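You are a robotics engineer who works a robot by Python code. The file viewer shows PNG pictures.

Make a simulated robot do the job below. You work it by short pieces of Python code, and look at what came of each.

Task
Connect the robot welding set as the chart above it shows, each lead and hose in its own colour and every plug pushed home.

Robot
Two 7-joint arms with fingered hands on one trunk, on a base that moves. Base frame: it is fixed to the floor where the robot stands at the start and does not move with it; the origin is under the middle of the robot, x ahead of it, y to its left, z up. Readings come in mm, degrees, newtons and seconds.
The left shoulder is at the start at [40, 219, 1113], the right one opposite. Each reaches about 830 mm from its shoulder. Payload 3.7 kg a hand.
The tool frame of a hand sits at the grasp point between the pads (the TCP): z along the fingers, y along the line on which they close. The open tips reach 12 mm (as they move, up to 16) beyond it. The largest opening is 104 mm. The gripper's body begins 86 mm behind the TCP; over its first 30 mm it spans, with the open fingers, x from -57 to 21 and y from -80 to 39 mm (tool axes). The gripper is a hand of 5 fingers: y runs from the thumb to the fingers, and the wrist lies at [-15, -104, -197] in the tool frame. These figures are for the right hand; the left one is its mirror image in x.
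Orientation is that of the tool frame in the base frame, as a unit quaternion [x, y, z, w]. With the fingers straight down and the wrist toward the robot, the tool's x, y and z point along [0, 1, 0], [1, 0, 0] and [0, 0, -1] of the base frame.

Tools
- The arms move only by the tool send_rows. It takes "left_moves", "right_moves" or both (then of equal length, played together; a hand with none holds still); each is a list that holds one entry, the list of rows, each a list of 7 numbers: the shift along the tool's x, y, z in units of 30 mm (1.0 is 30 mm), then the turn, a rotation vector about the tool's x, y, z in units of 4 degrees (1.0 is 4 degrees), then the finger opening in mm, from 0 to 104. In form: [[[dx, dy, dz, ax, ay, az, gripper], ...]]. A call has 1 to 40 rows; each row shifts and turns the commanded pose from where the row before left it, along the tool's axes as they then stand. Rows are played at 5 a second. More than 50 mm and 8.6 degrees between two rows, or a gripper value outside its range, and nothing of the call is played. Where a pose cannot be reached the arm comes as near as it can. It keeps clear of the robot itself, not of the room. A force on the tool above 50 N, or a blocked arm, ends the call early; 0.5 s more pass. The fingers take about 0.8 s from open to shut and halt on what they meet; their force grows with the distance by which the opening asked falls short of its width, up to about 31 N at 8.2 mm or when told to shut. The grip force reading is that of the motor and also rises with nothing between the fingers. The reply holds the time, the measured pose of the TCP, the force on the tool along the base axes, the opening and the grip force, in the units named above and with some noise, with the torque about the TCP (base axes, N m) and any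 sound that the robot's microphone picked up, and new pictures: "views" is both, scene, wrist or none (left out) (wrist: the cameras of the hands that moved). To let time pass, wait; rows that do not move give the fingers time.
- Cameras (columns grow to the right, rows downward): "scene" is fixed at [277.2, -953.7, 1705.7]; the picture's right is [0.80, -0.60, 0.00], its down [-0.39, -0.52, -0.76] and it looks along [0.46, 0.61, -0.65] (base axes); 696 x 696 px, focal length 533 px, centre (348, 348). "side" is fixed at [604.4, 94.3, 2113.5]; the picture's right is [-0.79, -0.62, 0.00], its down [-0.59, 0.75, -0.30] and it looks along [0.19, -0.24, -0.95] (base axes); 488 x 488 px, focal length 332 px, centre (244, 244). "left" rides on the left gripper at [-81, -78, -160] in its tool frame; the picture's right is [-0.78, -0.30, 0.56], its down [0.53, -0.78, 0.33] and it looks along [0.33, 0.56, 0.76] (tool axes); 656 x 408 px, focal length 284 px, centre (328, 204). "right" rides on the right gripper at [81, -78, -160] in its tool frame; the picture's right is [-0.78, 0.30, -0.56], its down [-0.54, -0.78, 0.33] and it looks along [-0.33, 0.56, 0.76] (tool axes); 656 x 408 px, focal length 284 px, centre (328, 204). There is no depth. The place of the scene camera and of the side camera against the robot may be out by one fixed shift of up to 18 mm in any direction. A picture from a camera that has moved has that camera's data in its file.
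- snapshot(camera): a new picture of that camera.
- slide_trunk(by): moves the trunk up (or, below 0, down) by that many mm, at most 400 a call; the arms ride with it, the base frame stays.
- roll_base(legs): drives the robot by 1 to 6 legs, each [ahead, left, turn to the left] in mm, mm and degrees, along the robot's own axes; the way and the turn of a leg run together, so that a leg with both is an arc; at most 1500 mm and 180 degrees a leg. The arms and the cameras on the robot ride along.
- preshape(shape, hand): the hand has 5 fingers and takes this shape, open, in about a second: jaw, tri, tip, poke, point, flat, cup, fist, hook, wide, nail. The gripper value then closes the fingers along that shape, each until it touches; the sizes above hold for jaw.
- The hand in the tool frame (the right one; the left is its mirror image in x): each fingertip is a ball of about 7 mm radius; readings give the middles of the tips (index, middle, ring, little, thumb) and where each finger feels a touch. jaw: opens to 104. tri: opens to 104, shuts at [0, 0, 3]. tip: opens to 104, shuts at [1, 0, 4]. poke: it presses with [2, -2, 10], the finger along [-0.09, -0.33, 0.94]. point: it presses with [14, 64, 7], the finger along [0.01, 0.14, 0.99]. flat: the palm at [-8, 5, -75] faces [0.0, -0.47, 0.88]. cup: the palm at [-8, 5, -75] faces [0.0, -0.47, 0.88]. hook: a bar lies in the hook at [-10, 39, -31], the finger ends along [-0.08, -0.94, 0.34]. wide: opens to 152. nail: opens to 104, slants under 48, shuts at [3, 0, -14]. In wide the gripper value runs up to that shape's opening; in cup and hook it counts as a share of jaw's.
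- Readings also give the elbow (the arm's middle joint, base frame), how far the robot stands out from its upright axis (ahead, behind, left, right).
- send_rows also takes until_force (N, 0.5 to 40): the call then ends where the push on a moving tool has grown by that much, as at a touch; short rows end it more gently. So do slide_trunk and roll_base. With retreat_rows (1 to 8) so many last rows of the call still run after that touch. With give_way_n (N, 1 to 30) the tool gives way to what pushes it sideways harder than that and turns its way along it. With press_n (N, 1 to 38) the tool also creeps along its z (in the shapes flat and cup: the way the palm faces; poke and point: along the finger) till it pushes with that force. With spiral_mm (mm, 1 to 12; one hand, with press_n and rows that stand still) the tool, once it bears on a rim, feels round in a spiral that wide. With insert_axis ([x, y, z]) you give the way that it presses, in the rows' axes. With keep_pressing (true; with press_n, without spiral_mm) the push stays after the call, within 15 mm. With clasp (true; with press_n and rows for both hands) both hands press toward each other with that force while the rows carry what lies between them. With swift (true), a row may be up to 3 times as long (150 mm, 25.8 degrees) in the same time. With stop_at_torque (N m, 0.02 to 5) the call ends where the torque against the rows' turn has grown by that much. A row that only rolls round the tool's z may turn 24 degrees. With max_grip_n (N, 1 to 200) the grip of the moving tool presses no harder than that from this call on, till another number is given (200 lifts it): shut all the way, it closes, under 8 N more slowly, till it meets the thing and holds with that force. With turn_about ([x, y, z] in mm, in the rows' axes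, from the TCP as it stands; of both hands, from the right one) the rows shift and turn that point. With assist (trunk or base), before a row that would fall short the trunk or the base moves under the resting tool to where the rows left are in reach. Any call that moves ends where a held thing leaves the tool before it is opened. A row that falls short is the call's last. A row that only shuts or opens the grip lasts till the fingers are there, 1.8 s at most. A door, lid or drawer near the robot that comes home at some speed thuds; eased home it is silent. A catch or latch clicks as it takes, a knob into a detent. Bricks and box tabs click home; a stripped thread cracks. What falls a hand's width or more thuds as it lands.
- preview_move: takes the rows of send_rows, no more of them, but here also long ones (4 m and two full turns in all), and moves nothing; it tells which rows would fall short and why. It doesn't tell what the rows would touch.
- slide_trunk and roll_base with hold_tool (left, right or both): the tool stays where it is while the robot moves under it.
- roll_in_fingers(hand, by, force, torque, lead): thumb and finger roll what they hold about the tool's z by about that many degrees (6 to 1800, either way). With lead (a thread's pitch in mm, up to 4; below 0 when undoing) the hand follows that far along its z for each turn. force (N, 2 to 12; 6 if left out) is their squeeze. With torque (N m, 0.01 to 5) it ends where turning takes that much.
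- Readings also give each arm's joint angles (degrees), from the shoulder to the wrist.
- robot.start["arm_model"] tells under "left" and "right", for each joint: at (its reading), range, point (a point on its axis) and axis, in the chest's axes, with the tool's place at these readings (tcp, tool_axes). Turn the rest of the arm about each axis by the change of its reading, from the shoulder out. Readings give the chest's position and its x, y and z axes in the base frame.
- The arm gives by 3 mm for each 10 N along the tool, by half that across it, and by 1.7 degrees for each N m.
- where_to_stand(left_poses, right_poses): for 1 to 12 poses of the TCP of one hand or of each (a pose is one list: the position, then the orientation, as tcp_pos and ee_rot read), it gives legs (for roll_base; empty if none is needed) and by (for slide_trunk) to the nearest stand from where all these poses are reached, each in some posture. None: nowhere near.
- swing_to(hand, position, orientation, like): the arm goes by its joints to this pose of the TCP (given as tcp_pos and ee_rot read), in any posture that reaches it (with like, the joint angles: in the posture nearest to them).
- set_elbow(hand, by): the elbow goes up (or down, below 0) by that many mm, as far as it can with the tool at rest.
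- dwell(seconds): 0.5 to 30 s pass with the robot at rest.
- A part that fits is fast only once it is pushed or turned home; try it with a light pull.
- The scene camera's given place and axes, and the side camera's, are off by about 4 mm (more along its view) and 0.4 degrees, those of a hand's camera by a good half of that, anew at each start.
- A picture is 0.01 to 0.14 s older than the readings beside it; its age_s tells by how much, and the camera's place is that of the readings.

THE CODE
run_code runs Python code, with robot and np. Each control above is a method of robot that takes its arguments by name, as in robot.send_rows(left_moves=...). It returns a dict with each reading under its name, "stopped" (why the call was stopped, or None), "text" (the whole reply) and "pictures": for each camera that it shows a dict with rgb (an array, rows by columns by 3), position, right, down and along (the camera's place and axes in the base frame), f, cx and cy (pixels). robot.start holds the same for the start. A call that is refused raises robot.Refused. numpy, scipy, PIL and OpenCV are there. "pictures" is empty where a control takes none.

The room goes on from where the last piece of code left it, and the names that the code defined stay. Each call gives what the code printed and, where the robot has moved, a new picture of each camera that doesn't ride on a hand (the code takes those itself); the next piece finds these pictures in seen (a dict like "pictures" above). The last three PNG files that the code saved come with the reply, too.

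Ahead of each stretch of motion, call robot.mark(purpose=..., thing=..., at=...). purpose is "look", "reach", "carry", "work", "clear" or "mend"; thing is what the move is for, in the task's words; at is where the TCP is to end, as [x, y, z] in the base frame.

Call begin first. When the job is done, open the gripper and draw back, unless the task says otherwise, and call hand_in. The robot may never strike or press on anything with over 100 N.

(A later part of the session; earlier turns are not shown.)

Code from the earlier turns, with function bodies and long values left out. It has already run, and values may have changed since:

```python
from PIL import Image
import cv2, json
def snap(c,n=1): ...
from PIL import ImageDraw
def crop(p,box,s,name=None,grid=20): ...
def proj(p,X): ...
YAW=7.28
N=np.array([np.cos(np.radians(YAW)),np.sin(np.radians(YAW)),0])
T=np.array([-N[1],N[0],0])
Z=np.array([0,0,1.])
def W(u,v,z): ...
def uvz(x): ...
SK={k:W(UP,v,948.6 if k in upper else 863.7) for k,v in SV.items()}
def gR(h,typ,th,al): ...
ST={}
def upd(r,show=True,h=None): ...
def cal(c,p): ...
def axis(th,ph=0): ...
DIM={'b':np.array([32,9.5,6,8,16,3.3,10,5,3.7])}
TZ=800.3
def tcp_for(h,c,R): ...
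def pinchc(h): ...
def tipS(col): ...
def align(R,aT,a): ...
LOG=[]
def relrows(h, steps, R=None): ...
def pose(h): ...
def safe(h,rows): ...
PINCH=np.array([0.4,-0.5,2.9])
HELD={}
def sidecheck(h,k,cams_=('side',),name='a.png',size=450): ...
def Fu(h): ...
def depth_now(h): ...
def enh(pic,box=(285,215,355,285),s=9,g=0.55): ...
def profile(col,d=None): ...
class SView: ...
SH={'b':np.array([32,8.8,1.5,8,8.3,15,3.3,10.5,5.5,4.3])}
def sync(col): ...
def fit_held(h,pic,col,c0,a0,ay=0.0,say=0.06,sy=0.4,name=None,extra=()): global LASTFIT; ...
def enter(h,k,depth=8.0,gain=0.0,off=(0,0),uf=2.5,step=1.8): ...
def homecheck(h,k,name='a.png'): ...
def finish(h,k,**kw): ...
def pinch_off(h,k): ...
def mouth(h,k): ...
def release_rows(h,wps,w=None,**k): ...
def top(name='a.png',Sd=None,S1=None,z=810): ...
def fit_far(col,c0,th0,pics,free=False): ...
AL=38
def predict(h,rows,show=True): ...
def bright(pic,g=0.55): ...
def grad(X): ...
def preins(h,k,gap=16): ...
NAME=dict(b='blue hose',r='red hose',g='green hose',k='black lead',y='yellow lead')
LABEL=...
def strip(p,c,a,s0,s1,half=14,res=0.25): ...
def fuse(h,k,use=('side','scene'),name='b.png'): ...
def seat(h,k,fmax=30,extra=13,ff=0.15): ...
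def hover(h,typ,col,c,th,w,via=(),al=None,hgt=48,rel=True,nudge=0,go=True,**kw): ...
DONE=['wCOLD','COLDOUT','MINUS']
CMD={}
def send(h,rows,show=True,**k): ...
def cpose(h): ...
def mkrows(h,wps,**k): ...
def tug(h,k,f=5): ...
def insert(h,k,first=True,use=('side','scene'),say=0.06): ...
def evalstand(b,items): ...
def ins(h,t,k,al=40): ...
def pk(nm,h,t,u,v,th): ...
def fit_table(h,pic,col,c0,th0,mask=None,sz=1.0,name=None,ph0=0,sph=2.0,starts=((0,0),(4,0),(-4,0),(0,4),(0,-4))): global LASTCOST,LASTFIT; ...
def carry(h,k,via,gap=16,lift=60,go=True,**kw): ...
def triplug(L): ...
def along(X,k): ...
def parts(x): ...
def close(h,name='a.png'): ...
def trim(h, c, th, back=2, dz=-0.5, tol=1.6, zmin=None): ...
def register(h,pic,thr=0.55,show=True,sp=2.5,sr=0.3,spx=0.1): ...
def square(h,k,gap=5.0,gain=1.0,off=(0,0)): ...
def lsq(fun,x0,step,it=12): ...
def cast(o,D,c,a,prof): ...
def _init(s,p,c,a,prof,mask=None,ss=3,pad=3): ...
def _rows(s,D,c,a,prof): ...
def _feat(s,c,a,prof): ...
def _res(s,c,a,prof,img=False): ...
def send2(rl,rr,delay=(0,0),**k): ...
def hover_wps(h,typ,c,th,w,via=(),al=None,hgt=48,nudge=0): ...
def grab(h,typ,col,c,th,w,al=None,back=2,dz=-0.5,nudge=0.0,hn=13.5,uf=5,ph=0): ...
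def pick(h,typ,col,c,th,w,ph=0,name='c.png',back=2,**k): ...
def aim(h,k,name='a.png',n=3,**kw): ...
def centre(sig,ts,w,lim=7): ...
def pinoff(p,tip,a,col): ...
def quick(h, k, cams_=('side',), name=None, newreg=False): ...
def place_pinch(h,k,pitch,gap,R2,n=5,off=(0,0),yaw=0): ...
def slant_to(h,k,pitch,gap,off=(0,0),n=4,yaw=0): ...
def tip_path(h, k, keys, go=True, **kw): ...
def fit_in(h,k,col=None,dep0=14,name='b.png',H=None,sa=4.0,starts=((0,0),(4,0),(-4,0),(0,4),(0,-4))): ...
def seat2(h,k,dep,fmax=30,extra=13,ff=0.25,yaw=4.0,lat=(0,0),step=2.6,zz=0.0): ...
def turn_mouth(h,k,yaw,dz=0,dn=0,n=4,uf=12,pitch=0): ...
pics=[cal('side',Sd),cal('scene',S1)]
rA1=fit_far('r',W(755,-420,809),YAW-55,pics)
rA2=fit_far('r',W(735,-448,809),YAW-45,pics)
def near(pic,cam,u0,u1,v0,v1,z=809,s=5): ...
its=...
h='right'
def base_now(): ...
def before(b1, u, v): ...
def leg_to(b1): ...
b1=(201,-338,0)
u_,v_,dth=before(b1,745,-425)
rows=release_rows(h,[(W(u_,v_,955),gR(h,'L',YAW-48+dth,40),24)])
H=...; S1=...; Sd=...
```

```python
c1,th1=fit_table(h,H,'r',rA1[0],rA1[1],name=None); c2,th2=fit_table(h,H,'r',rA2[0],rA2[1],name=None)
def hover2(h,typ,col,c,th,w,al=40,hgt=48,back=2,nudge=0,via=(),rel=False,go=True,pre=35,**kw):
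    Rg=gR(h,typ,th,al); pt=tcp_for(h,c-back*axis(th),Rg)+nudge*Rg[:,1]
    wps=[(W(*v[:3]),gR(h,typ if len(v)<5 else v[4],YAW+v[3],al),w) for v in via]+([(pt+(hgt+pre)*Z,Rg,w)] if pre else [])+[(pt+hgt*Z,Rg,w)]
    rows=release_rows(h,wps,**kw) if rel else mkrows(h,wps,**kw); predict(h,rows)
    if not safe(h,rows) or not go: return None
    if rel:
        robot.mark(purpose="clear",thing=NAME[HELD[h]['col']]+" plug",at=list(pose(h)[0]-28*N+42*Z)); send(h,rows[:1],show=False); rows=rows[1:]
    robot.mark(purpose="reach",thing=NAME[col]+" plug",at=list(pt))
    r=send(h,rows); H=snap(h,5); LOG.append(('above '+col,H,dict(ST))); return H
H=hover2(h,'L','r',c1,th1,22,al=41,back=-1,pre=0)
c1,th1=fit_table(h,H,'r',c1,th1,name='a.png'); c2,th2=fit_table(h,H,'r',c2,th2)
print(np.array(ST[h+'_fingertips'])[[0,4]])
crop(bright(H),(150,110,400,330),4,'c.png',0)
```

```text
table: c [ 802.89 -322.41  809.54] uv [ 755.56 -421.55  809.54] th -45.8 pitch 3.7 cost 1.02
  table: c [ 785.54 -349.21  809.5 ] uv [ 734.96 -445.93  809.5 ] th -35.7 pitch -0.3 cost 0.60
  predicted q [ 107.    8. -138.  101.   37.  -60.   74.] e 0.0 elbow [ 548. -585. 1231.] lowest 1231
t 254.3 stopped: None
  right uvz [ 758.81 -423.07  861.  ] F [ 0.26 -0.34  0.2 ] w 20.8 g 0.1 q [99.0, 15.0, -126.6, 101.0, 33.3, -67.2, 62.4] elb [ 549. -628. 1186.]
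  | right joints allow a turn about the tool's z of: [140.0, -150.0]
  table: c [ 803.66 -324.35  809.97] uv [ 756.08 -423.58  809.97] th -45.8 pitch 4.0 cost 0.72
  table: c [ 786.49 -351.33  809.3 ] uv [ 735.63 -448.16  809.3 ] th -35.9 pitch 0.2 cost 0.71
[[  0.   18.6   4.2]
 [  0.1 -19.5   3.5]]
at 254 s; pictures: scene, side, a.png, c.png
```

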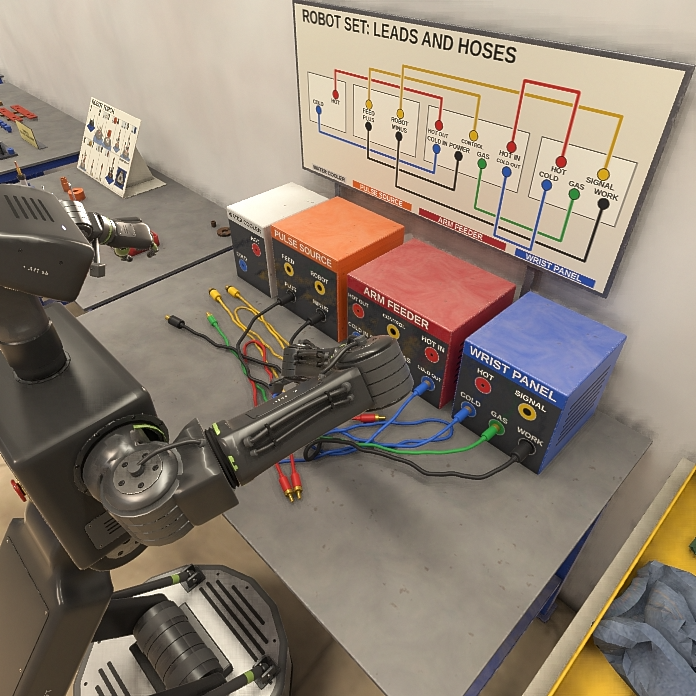

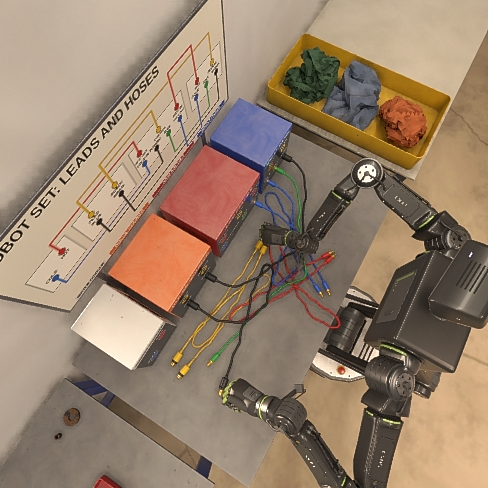

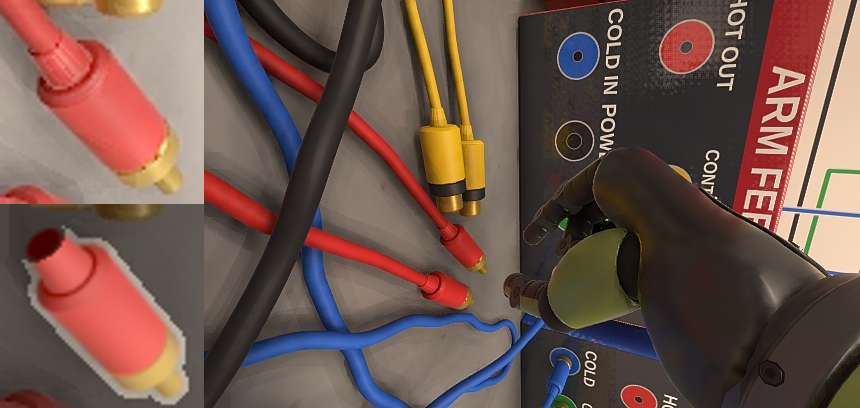

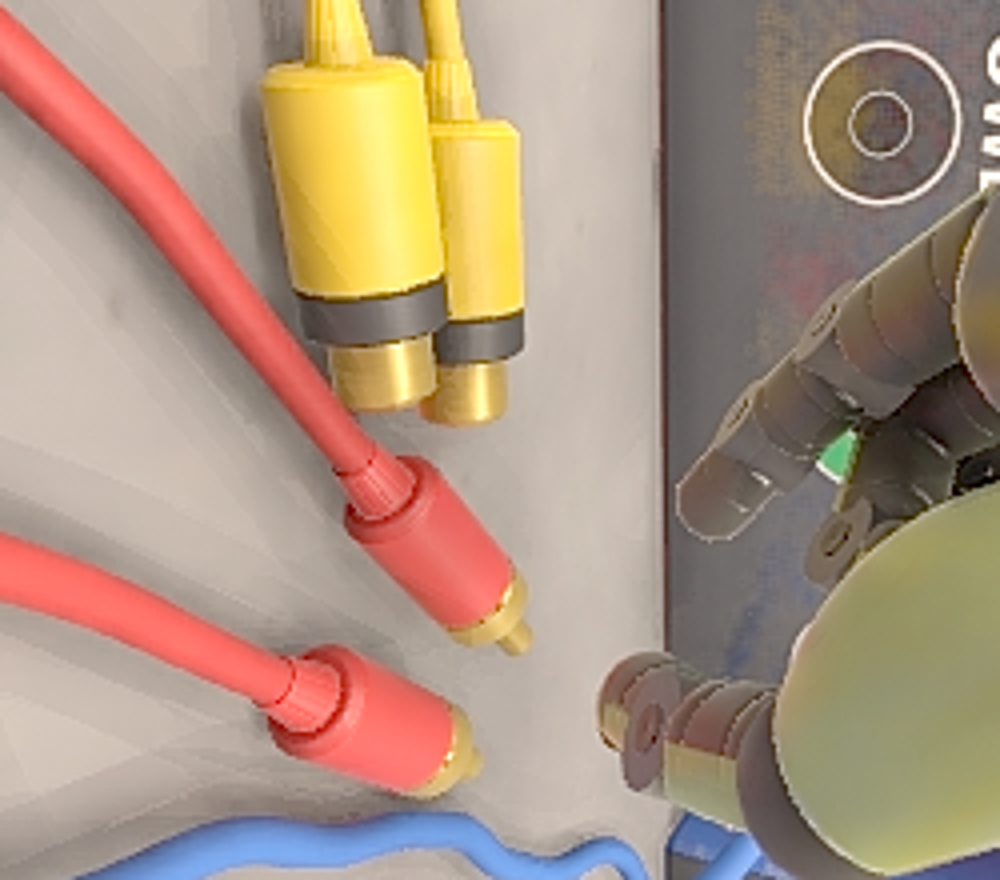

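```python
HY=H
SH['y']=np.array([32.5,12,1.6,7,12.2,12,8.8,10.8,4.3,3.6]); sync('y')
pc=cal(h,HY)
# mask: keep away from the other yellow plug and the red one
def polymask(polys):
    m=np.ones((408,656),np.uint8)
    for P in polys: cv2.fillPoly(m,[np.round(np.array(P)/4+[150,110]).astype(np.int32)],0)
    return m>0
mk=polymask([[(420,-60),(540,-60),(540,440),(425,440),(442,340),(450,280),(428,70)],[(150,200),(190,170),(400,455),(440,460),(380,540)]])
x=np.r_[W(741,-360,TZ+12)[:3],YAW-90,SH['y']]
pri=x.copy(); sg=np.array([50,50,50,50,3,3,0.5,2,3,5,3,1,1,1.])
for stage in range(6):
    V=SView(pc,x[:3],axis(x[3]),profile('y',x[4:]),mk,pad=4 if stage<3 else 2.5)
    if stage<2:
        y,c_=lsq(lambda y:V.res(np.r_[y[:2],TZ+x[5]],axis(y[2]),profile('y',x[4:])),x[[0,1,3]],[.6,.6,1.2],12); x[[0,1,3]]=y
    else:
        x,c_=lsq(lambda x:np.r_[V.res(x[:3],axis(x[3]),profile('y',x[4:])),np.repeat((x[2]-TZ-max(x[5],x[8]))/0.3,25),np.repeat((x-pri)/sg,6)],x,[.3]*3+[.7]+[.25]*10,8)
    print(uvz(x[:3]),np.round(x[3:],2),round(c_,2))
Image.fromarray(V.show(x[:3],axis(x[3]),profile('y',x[4:]),400)).save('a.png')
```

```text
[ 740.77 -357.25  812.3 ] [-78.42  32.5   12.     1.6    7.    12.2   12.     8.8   10.8    4.3    3.6 ] 1.64
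[ 741.01 -357.01  812.3 ] [-77.68  32.5   12.     1.6    7.    12.2   12.     8.8   10.8    4.3    3.6 ] 1.68
[ 741.02 -357.08  812.34] [-77.1   32.93  11.87   1.86   7.25  11.08  12.07   7.75  10.71   5.01   3.63] 1.51
[ 741.04 -357.03  812.41] [-76.69  33.04  11.84   1.93   7.22  10.85  12.15   7.72  10.83   5.05   3.62] 1.55
[ 741.04 -357.03  812.41] [-76.69  33.04  11.84   1.93   7.22  10.85  12.15   7.72  10.83   5.05   3.62] 1.55
[ 741.04 -357.03  812.41] [-76.69  33.04  11.84   1.93   7.22  10.85  12.15   7.72  10.83   5.05   3.62] 1.55
at 254 s; pictures: a.png
```

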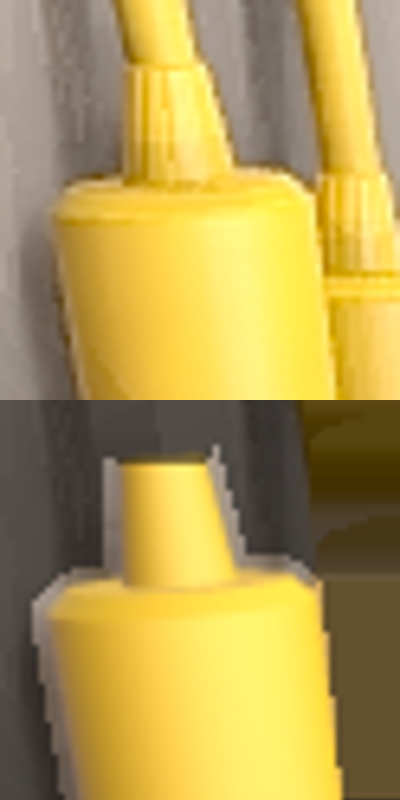

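```python
def outline(pic,pc,items,box,sc=6,name='a.png'):
    im=crop(bright(pic),box,sc,None,0); im=im if isinstance(im,Image.Image) else Image.fromarray(np.array(im)); d=ImageDraw.Draw(im)
    for c,a,sh in items:
        e1=np.cross(a,Z); e1/=np.linalg.norm(e1); e2=np.cross(a,e1); t=np.linspace(0,2*np.pi,60); Lb,Rb,ch,Lc,Rc,Lp,Rp,Ls,Rs1,Rs0=sh[:10]; b=Lb/2
        for s,r_ in [(-b-Ls,Rs0),(-b+ch,Rb),(b,Rb),(b+Lc,Rc),(b+Lc+Lp,Rp)]:
            uv=(proj(pc,c+s*a+r_*(np.cos(t)[:,None]*e1+np.sin(t)[:,None]*e2))-box[:2])*sc; d.line([tuple(q) for q in uv],fill=(0,0,255))
    if name: im.save(name)
    return im
sh=np.array([33,12,1.9,7.2,12,12.1,8.0,10.8,5.05,3.6])
c_a=np.r_[x[:2],TZ+12]
y=np.r_[W(765.5,-366,0)[:2],YAW-88]
mk2=polymask([[(240,-60),(400,-60),(428,70),(448,280),(440,340),(425,420),(320,420)],[(150,200),(190,170),(400,455),(440,460),(380,540)]])
for rep in range(4):
    V=SView(pc,np.r_[y[:2],TZ+12],axis(y[2]),profile('y',sh),mk2,pad=3); y,c_=lsq(lambda y:V.res(np.r_[y[:2],TZ+12],axis(y[2]),profile('y',sh)),y,[.6,.6,1.2],12)
c_b=np.r_[y[:2],TZ+12]; print(uvz(c_b),y[2],c_)
outline(HY,pc,[(c_a,axis(x[3]),sh),(c_b,axis(y[2]),sh)],np.array((200,100,300,230)),7)
```

```text
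[ 765.12 -366.17  812.3 ] -84.07841728135773 1.5007202950903615
at 254 s; pictures: a.png
```

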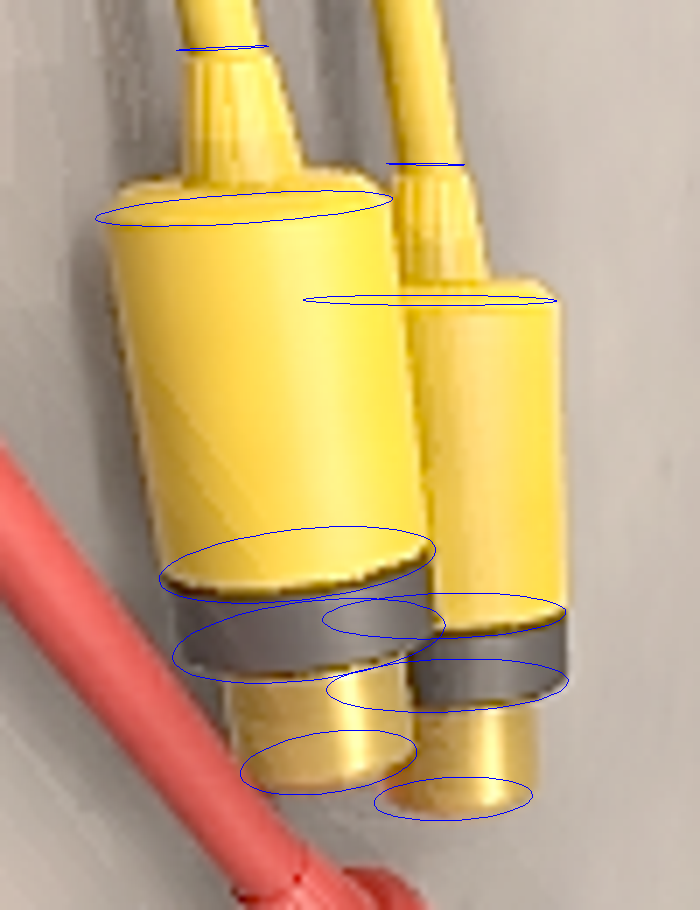

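```python
SH['y']=np.array([33,12,1.9,7.2,12,12.1,8.3,10.8,5.05,3.6]); sync('y')
yB1=(c_b,y[2]); yB2=(c_a,x[3])
ok=pick(h,'L','r',c1,th1,18,ph=3,back=-6,al=42,name='c.png')
print(ok,HELD[h])
```

```text
t 257.2 stopped: stopped in row 11 (right hand): the force on the tool changed by as much as was asked; the commanded pose now lies on the row's line, as far along as the tool got
  right uvz [ 759.47 -424.16  812.  ] F [0.63 0.22 0.9 ] w 18.7 g 0.0 q [89.4, 15.6, -124.1, 96.5, 25.0, -68.6, 61.5] elb [ 550. -631. 1134.]
  | right_touch: [-, -, -, -, [3.2, -21.0, 11.9]]
  | right joints allow a turn about the tool's z of: [130.0, -130.0]
  | stopped in row 11 (right hand): the force on the tool changed by as much as was asked; the commanded pose now lies on the row's line, as far along as the tool got
  err uvz [-0.08  1.67 -0.85] rot [0.24 0.02 0.06]
  table: c [ 803.45 -323.29  809.79] uv [ 756.01 -422.5   809.79] th -43.3 pitch 3.1 cost 1.00
  off: along -0.4 side -0.5 up 1.0
  centre in tool [ 4.13 -1.29 -2.46]
  closed w 11.5 g 20.7 F [1.8, 0.0, 2.0] touch [[3.6, 10.3, 6.4], None, None, None, [1.0, -7.6, 3.7]] tips [[3.1, 12.9, 3.4], [-0.4, -13.4, 3.1]]
  held: yaw -48.4 pitch 3.9 cost 1.14 | tool c [ 5.56 -1.69 -3.92] a [-0.784, 0.081, 0.615] pinch s=7.8 off [1.93 0.8  2.36]
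  hold ok: True
True {'col': 'r', 'typ': 'L', 'cT': array([ 5.56, -1.69, -3.92]), 'aT': array([-0.78,  0.08,  0.62]), 'al': 39, 'cT0': array([ 5.56, -1.69, -3.92])}
at 259 s; pictures: scene, side, c.png
```

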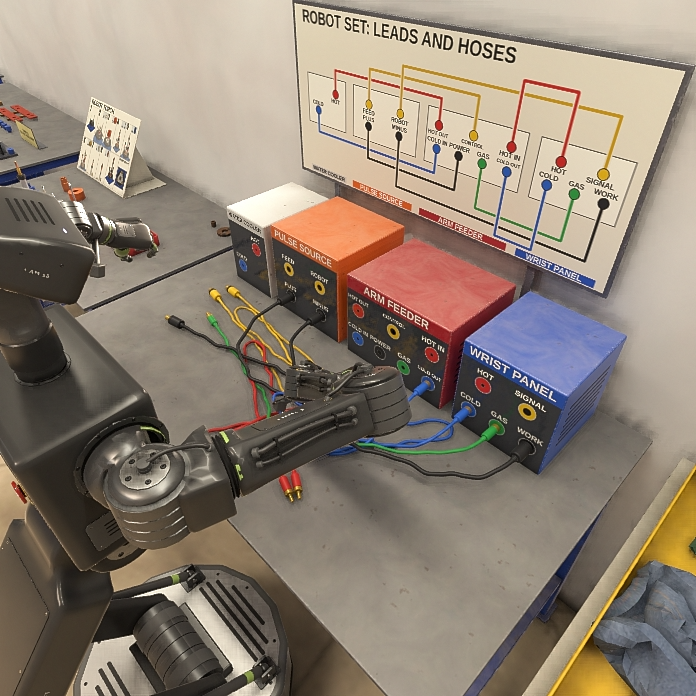

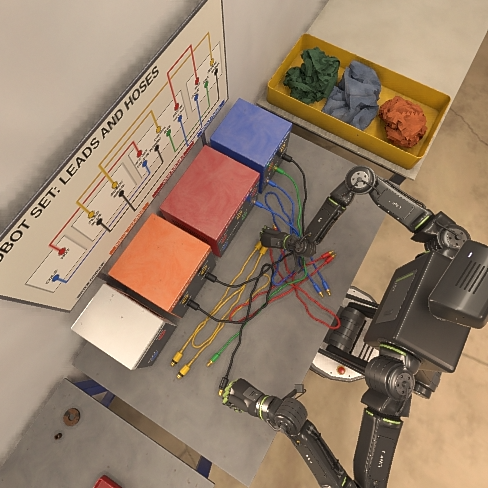

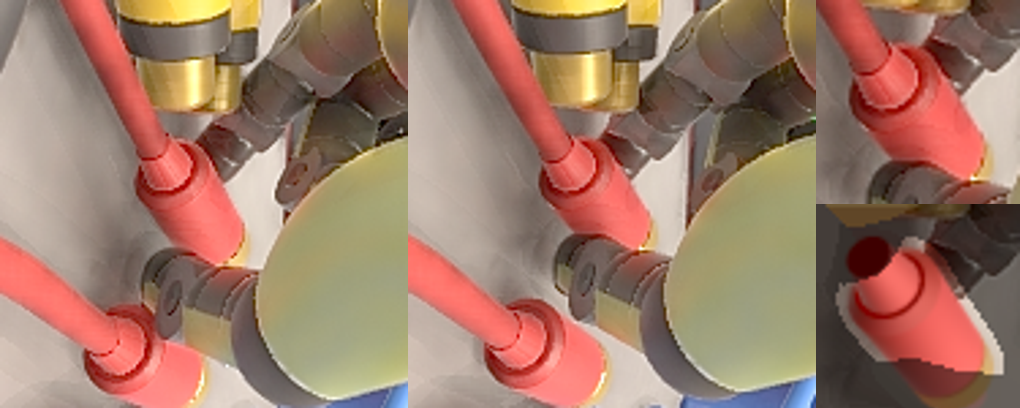

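```python
k='wHOT'; print(uvz(SK[k]))
r=carry(h,k,[(765,-500,915,-48),(785,-690,965,-35)],lift=55)
if r and not r['stopped']:
    e=quick(h,k,name='b.png',newreg=True); print(np.array(ST[h+'_fingertips'])[[0,4]])
```

```text
[ 871.81 -631.2   945.99]
  predicted q [ 101.   56. -113.   80.  134.  -34.  -99.] e 0.0 elbow [ 432. -811. 1177.] lowest 1141
t 262.8 stopped: None
  right uvz [ 824.83 -630.71  946.7 ] F [-0.55  1.99 -1.8 ] w 10.4 g 30.8 q [93.8, 57.0, -103.3, 79.5, 126.6, -36.4, -95.2] elb [ 435. -817. 1160.]
  | right_touch: [[0.4, 10.2, 3.5], -, -, -, [0.9, -6.4, 1.7]]
  | right joints allow a turn about the tool's z of: [30.0, -140.0]
  err uvz [0.35 1.38 1.  ] rot [0.31 0.23 0.14]
  reg ['HOTOUT', 'COLDIN', 'POWER', 'CONTROL', 'fGAS', 'HOTIN'] [-1.62  1.28  0.52] [ 0.08  0.12 -0.04] sd [0.5 0.4 0.2] rms 0.03
  tip-socket [-15.02  -2.91  11.18] yaw -9.7 pitch 17.9 cost 1.20 alpha 20 aT [-0.94 -0.08  0.34] pin res [(0.1, 30)]
[[  0.5  14.3   4. ]
 [  1.  -10.4   1.8]]
at 263 s; pictures: scene, side, b.png
```

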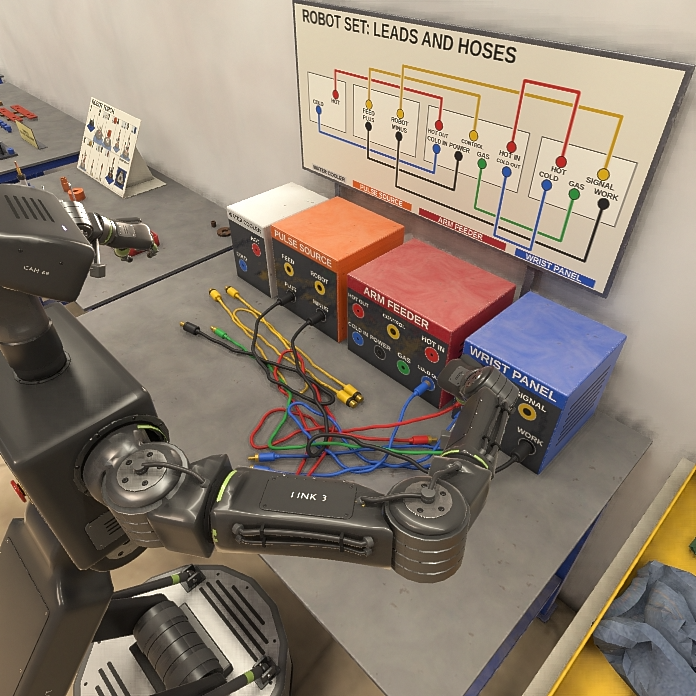

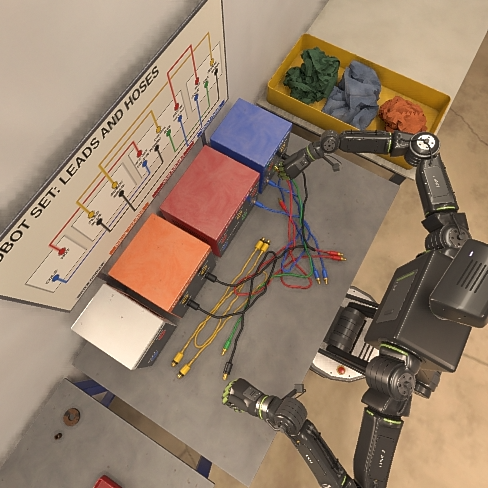

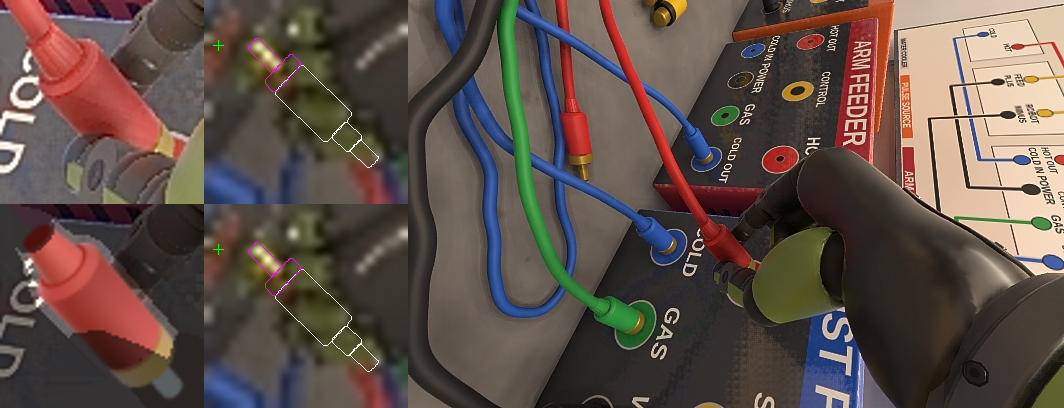

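```python
Sd,S1=top('top.png')
crop(S1,(170,280,560,500),3.4,'c.png',0)
e=quick(h,k,name='b.png',newreg=True)
```

```text
reg ['HOTOUT', 'COLDIN', 'POWER', 'CONTROL', 'fGAS', 'HOTIN'] [-1.63  1.28  0.52] [ 0.09  0.12 -0.04] sd [0.5 0.4 0.2] rms 0.03
  tip-socket [-15.03  -2.94  11.14] yaw -9.7 pitch 17.9 cost 1.17 alpha 20 aT [-0.94 -0.09  0.34] pin res [(0.1, 30)]
at 263 s; pictures: top.png, c.png, b.png
```

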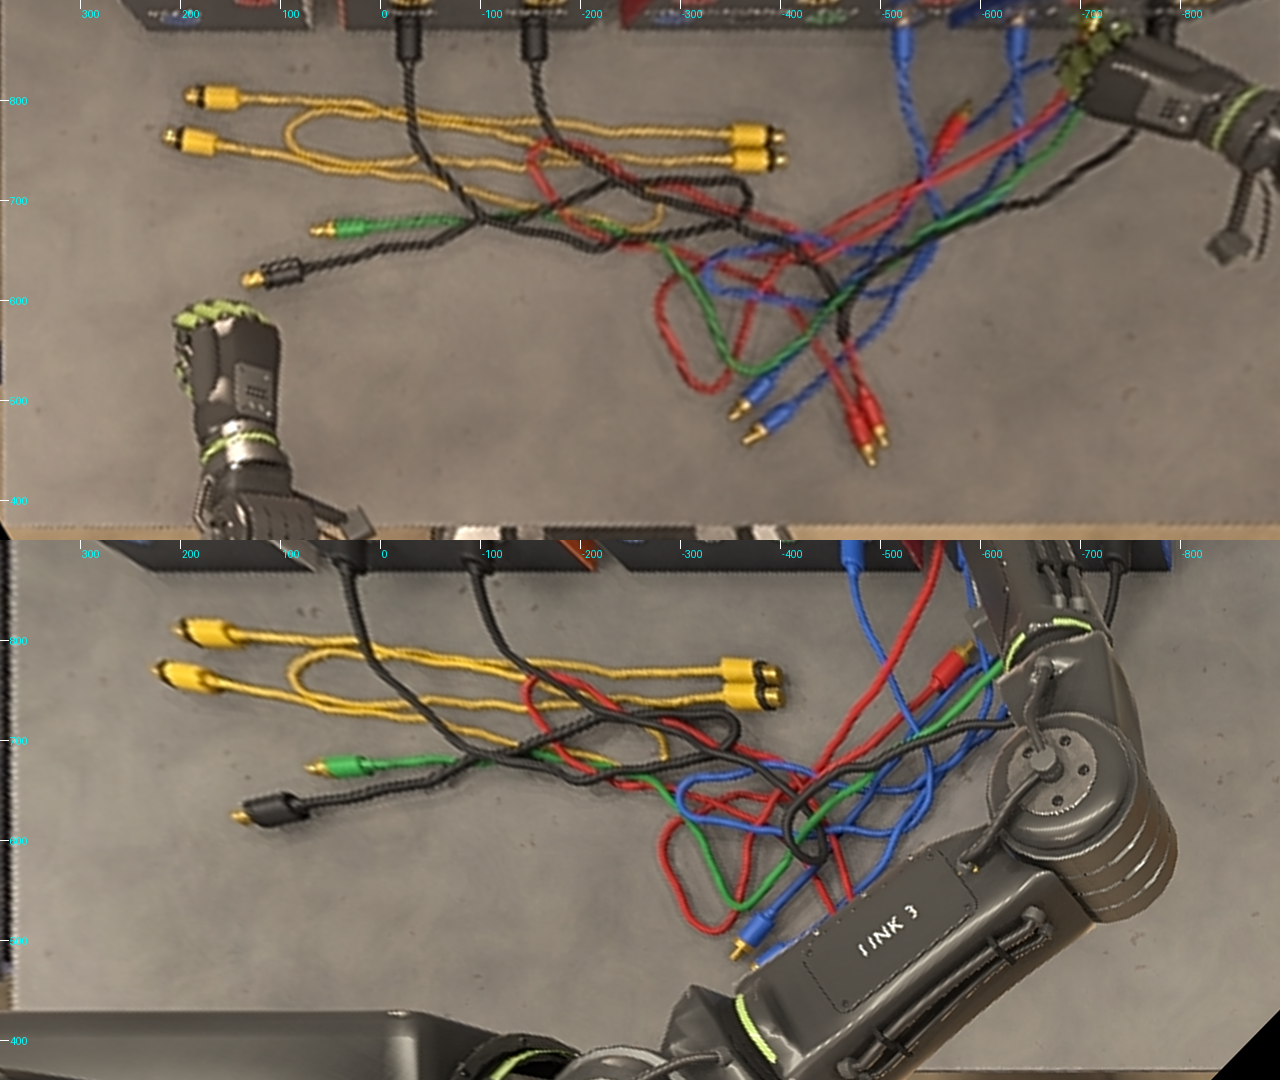

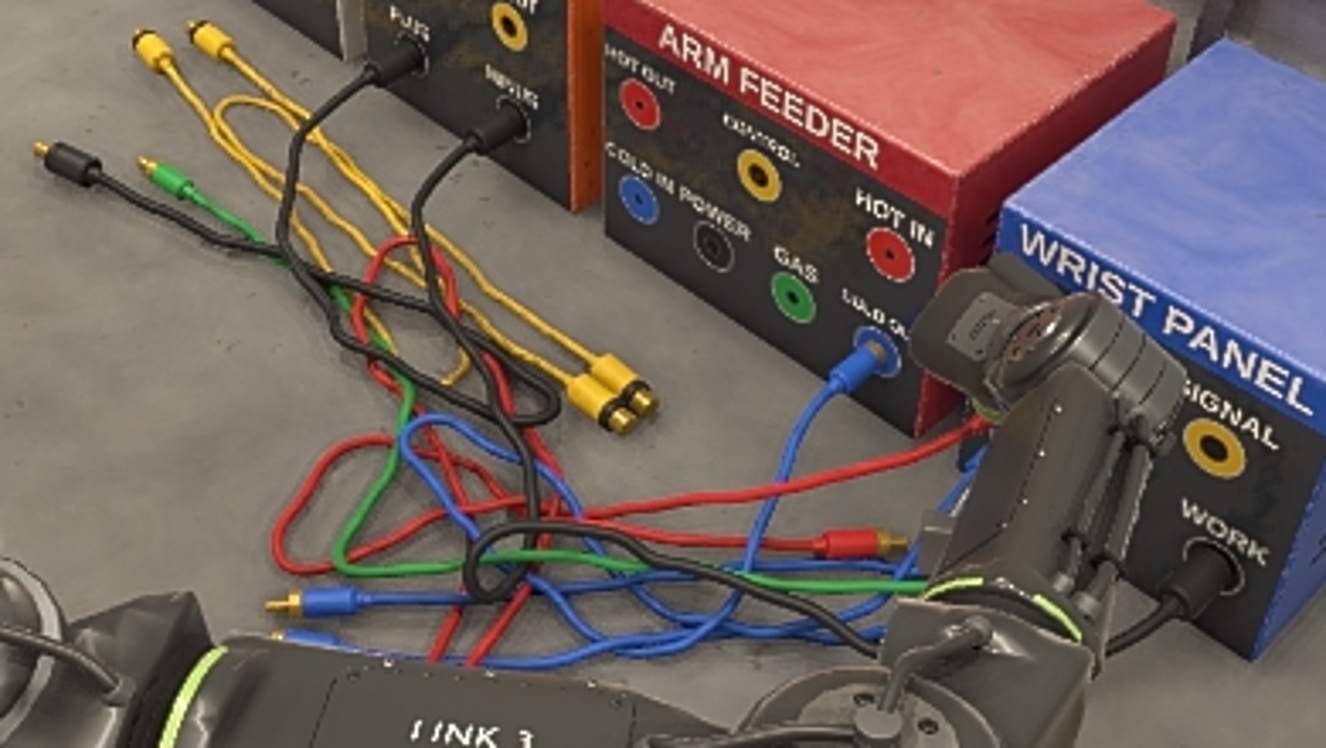

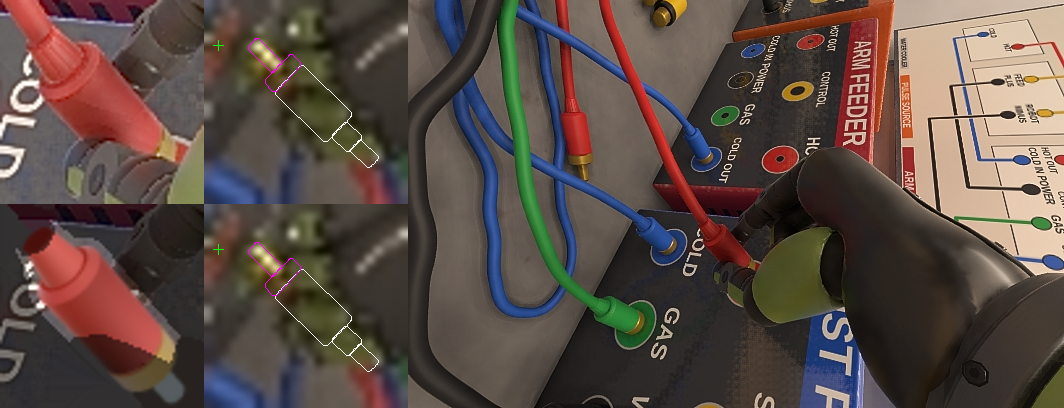

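```python
robot.mark(purpose="carry",thing="red plug to "+LABEL[k],at=list(SK[k]-36*N-8*Z))
r=slant_to(h,k,14,4.5,off=(0,0.5),n=5,yaw=-2)
e=quick(h,k,name='b.png',newreg=True); print(r['time'],uvz(np.array(r[h+'_contact_force'])))
```

```text
reg ['HOTOUT', 'COLDIN', 'POWER', 'CONTROL', 'fGAS'] [0.2  0.01 0.31] [ 0.04  0.1  -0.05] sd [0.5 0.5 0.4] rms 0.03
  tip-socket [-5.26 -1.27  1.6 ] yaw -2.4 pitch 14.7 cost 1.20 alpha 19 aT [-0.94 -0.09  0.33] pin res [(-0.1, 31)]
264.3 [-1.86  0.44 -1.2 ]
at 264 s; pictures: scene, side, b.png
```

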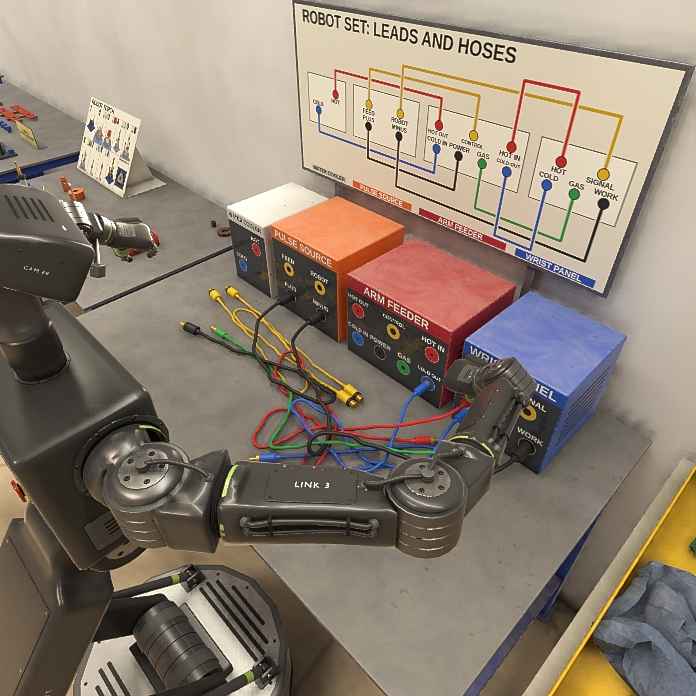

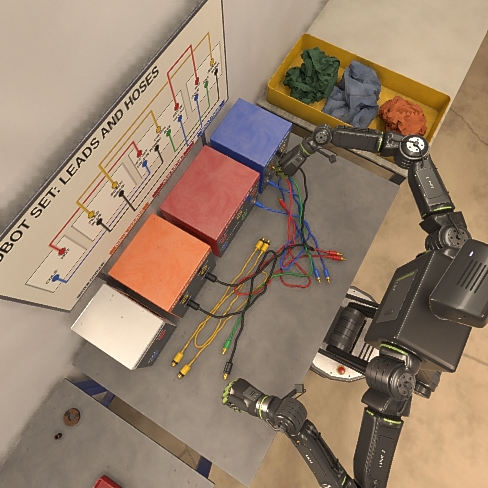

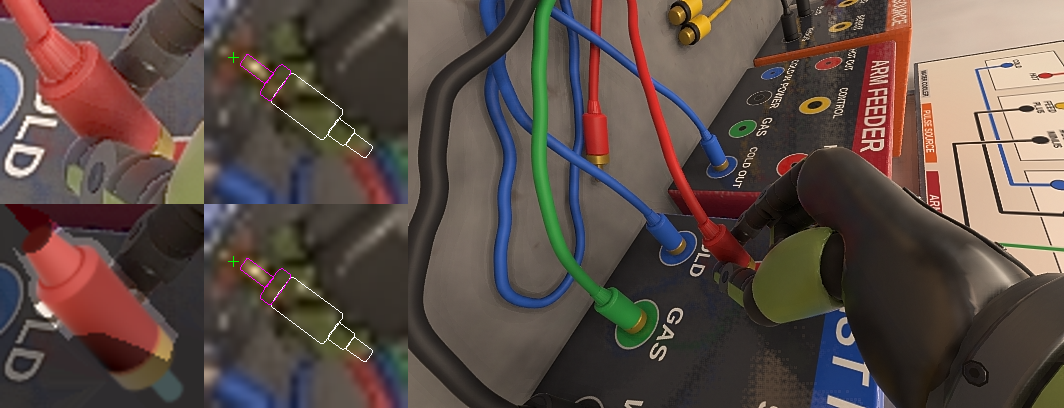

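```python
r,dep=enter(h,k,depth=6.0,gain=0,off=(0,0.0),uf=2.5,step=1.8)
mouth(h,k)
e=quick(h,k,name='b.png',newreg=True)
```

```text
t 266.4 stopped: stopped in row 7 (right hand): the force on the tool changed by as much as was asked; the commanded pose now lies on the row's line, as far along as the tool got
  right uvz [ 842.59 -630.55  938.7 ] F [-2.32  1.61 -2.7 ] w 10.5 g 31.0 q [90.3, 49.6, -98.7, 64.7, 131.9, -49.7, -106.0] elb [ 462. -790. 1149.]
  | right_touch: [[1.6, 11.0, 4.6], -, -, -, [-0.2, -5.7, 1.6]]
  | right joints allow a turn about the tool's z of: [80.0, -100.0]
  | stopped in row 7 (right hand): the force on the tool changed by as much as was asked; the commanded pose now lies on the row's line, as far along as the tool got
  depth/offset by hand pose [ 2.16 -0.   -0.51]
  F [-2.32  1.61 -2.7 ] moment about mouth [0.041, -0.073, -0.196] tips [[0.8, 13.5, 3.9], [0.1, -9.8, 1.8]]
  reg ['HOTOUT', 'COLDIN', 'POWER', 'CONTROL', 'fGAS'] [-0.4  -0.34  0.33] [ 0.03  0.07 -0.08] sd [0.4 0.5 0.4] rms 0.03
  tip-socket [1.74 0.3  0.19] yaw -2.9 pitch 16.2 cost 1.16 alpha 18 aT [-0.95 -0.1   0.3 ] pin res [(0.1, 31)]
at 267 s; pictures: scene, side, b.png
```

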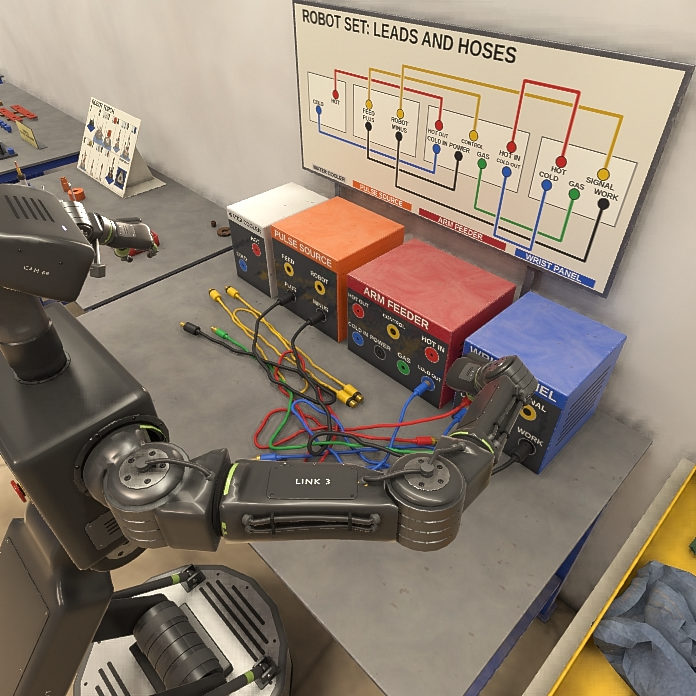

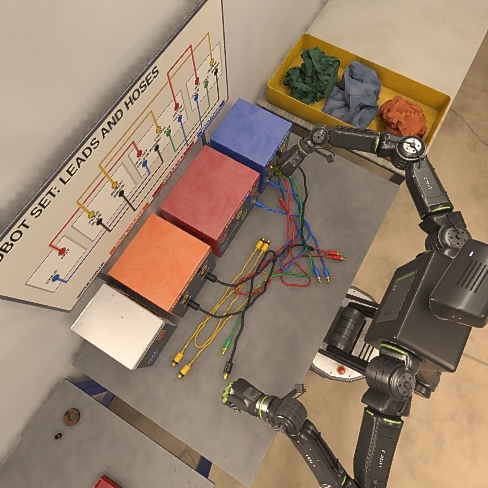

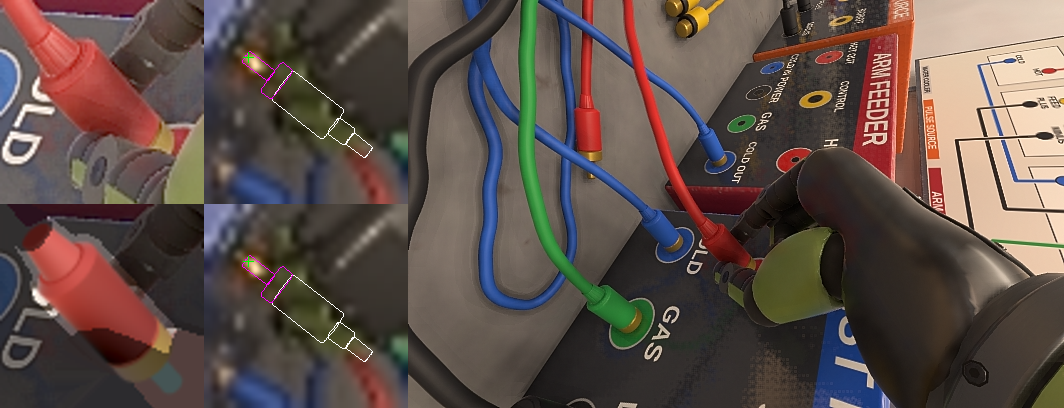

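```python
def level(h,k,D1=7.0,lean=None,n=None,uf=9,push=1.5,al=39):
    d=HELD[h]; p,R=pose(h); a=R@d['aT']; Rp=DIM[d['col']][5]; ball=uvz(p+R@d['cT']+(tipS(d['col'])-Rp)*a-d['reg'](SK[k]))
    pt=np.degrees(np.arcsin(a[2])); yw=np.degrees(np.arctan2(a@T,a@N)); D0=ball[0]+Rp; alh=np.degrees(np.arctan2(R[:,2]@N,-R[2,2]))
    lean=max(0,al-alh) if lean is None else lean; n=n or max(3,int(np.ceil(max(abs(pt)/3.2,lean/3))))
    keys=[]
    for i in range(n):
        l=(i+1)/n; s=l*l*(3-2*l)*0.5+l*0.5
        keys.append((D0+push+(D1-D0-push)*l**1.5 if D1>D0+push else D0+push,ball[1]*(1-l),ball[2]*(1-l),yw*(1-s),pt*(1-s),lean*l**1.5,-yw*s))
    r=tip_path(h,k,keys,until_force=uf)
    if r is None: return None
    mouth(h,k); p,R=pose(h); pin=pinchc(h)
    if not r['stopped']:
        c0=d['cT0']-pin; c1=d['cT']-pin; Q=align(np.eye(3),d['aT'],R.T@N); d['cT0']=pin+Q@c0; d['cT']=pin+Q@c1; d['aT']=R.T@N
    return r
r=level(h,k)
e=quick(h,k,name='b.png',newreg=True); x,c,a=fit_in(h,k,dep0=e[0],name='a.png',starts=((0,0),(0,4)))
```

```text
t 272.1 stopped: None
  right uvz [ 843.66 -630.89  942.3 ] F [-5.26  2.99 -5.7 ] w 12.1 g 31.0 q [88.3, 51.4, -95.5, 66.3, 132.7, -48.9, -112.4] elb [ 456. -793. 1145.]
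  | right_touch: [[1.2, 9.9, 3.0], -, -, -, [1.1, -7.3, 3.4]]
  | right joints allow a turn about the tool's z of: [90.0, -110.0]
  F [-5.26  2.99 -5.7 ] moment about mouth [0.033, -0.03, -0.121] tips [[0.8, 13.5, 3.9], [0.7, -11.1, 1.7]]
  reg ['HOTOUT', 'COLDIN', 'POWER', 'CONTROL', 'fGAS'] [ 0.2   0.31 -0.21] [0.08 0.12 0.06] sd [0.5 0.5 0.4] rms 0.02
  tip-socket [ 4.72  0.94 -3.53] yaw 0.6 pitch 0.8 cost 1.44 alpha 38 aT [-0.79 -0.09  0.61] pin res [(-0.2, 22)]
  in socket: depth 0.9 yaw 0.3 pitch 8.9 dv 0.7 dz -0.2 cost 1.15 pinch-centre [11.36  1.29  0.76]
at 275 s; pictures: scene, side, b.png, a.png
```

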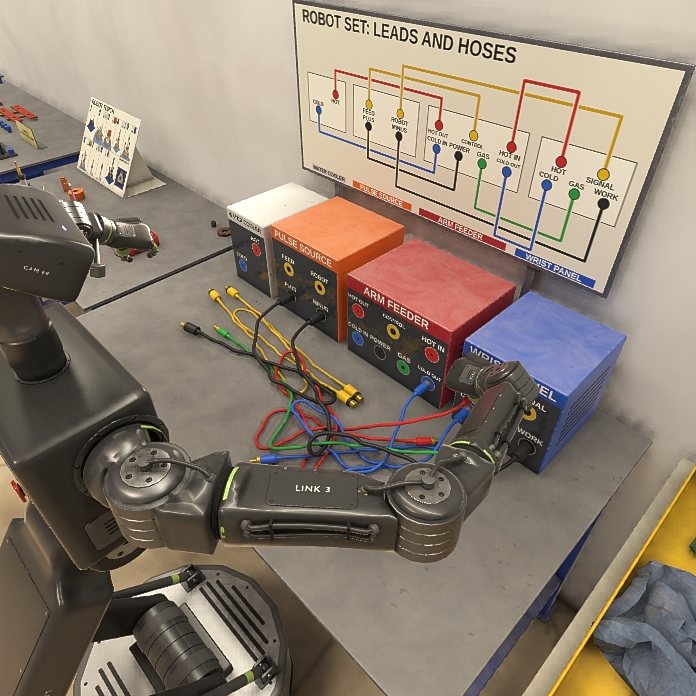

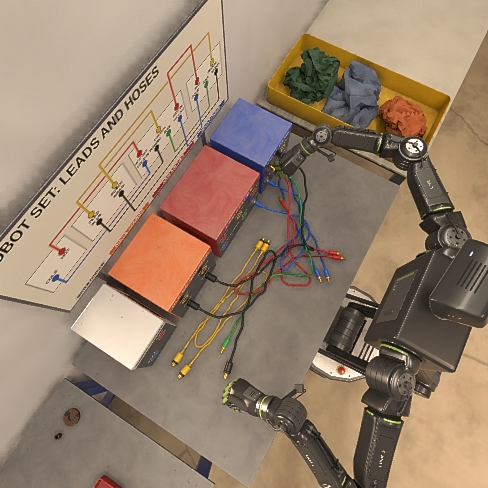

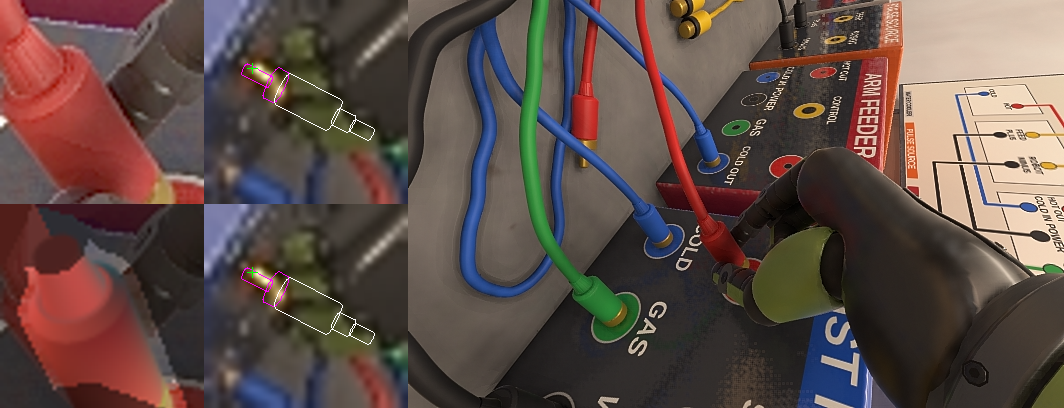

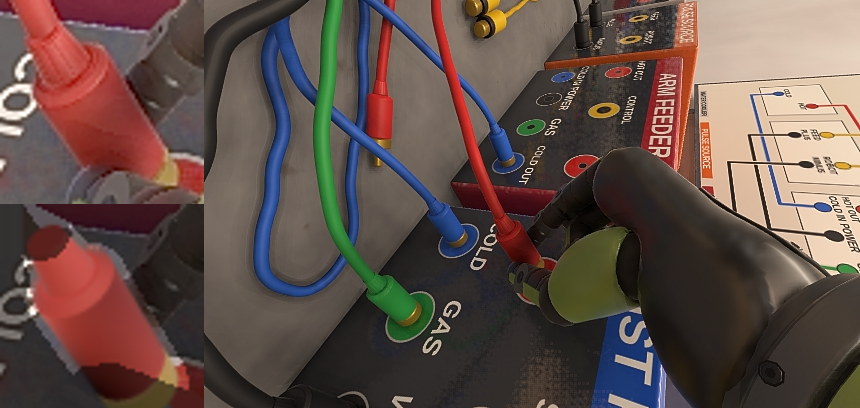

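```python
r=send(h,relrows(h,[1.8*Z-0.3*T,1.8*Z-0.4*T+0.2*N,1.4*Z-0.3*T+0.6*N,0.5*Z+1.2*N,1.2*N]),until_force=9)
mouth(h,k); p,R=pose(h); print('pinch',uvz(p+R@pinchc(h)-SK[k]))
x,c,a=fit_in(h,k,dep0=5,name='a.png',starts=((0,0),(0,4)))
```

```text
t 279.6 stopped: None
  right uvz [ 843.47 -630.77  946.7 ] F [-7.73  3.41 -5.7 ] w 12.0 g 30.4 q [88.7, 51.2, -95.2, 65.8, 132.5, -49.6, -112.1] elb [ 455. -796. 1145.]
  | right_touch: [[1.0, 9.8, 2.2], -, -, -, [1.5, -5.6, 3.9]]
  | right joints allow a turn about the tool's z of: [90.0, -110.0]
  F [-7.73  3.41 -5.7 ] moment about mouth [-0.003, -0.099, -0.168] tips [[0.8, 13.5, 3.9], [0.7, -11.1, 1.7]]
pinch [-27.1    0.95  -1.53]
  in socket: depth 2.8 yaw -0.7 pitch 3.9 dv 0.5 dz -0.2 cost 1.18 pinch-centre [10.2   0.25  1.38]
at 280 s; pictures: scene, side, a.png
```

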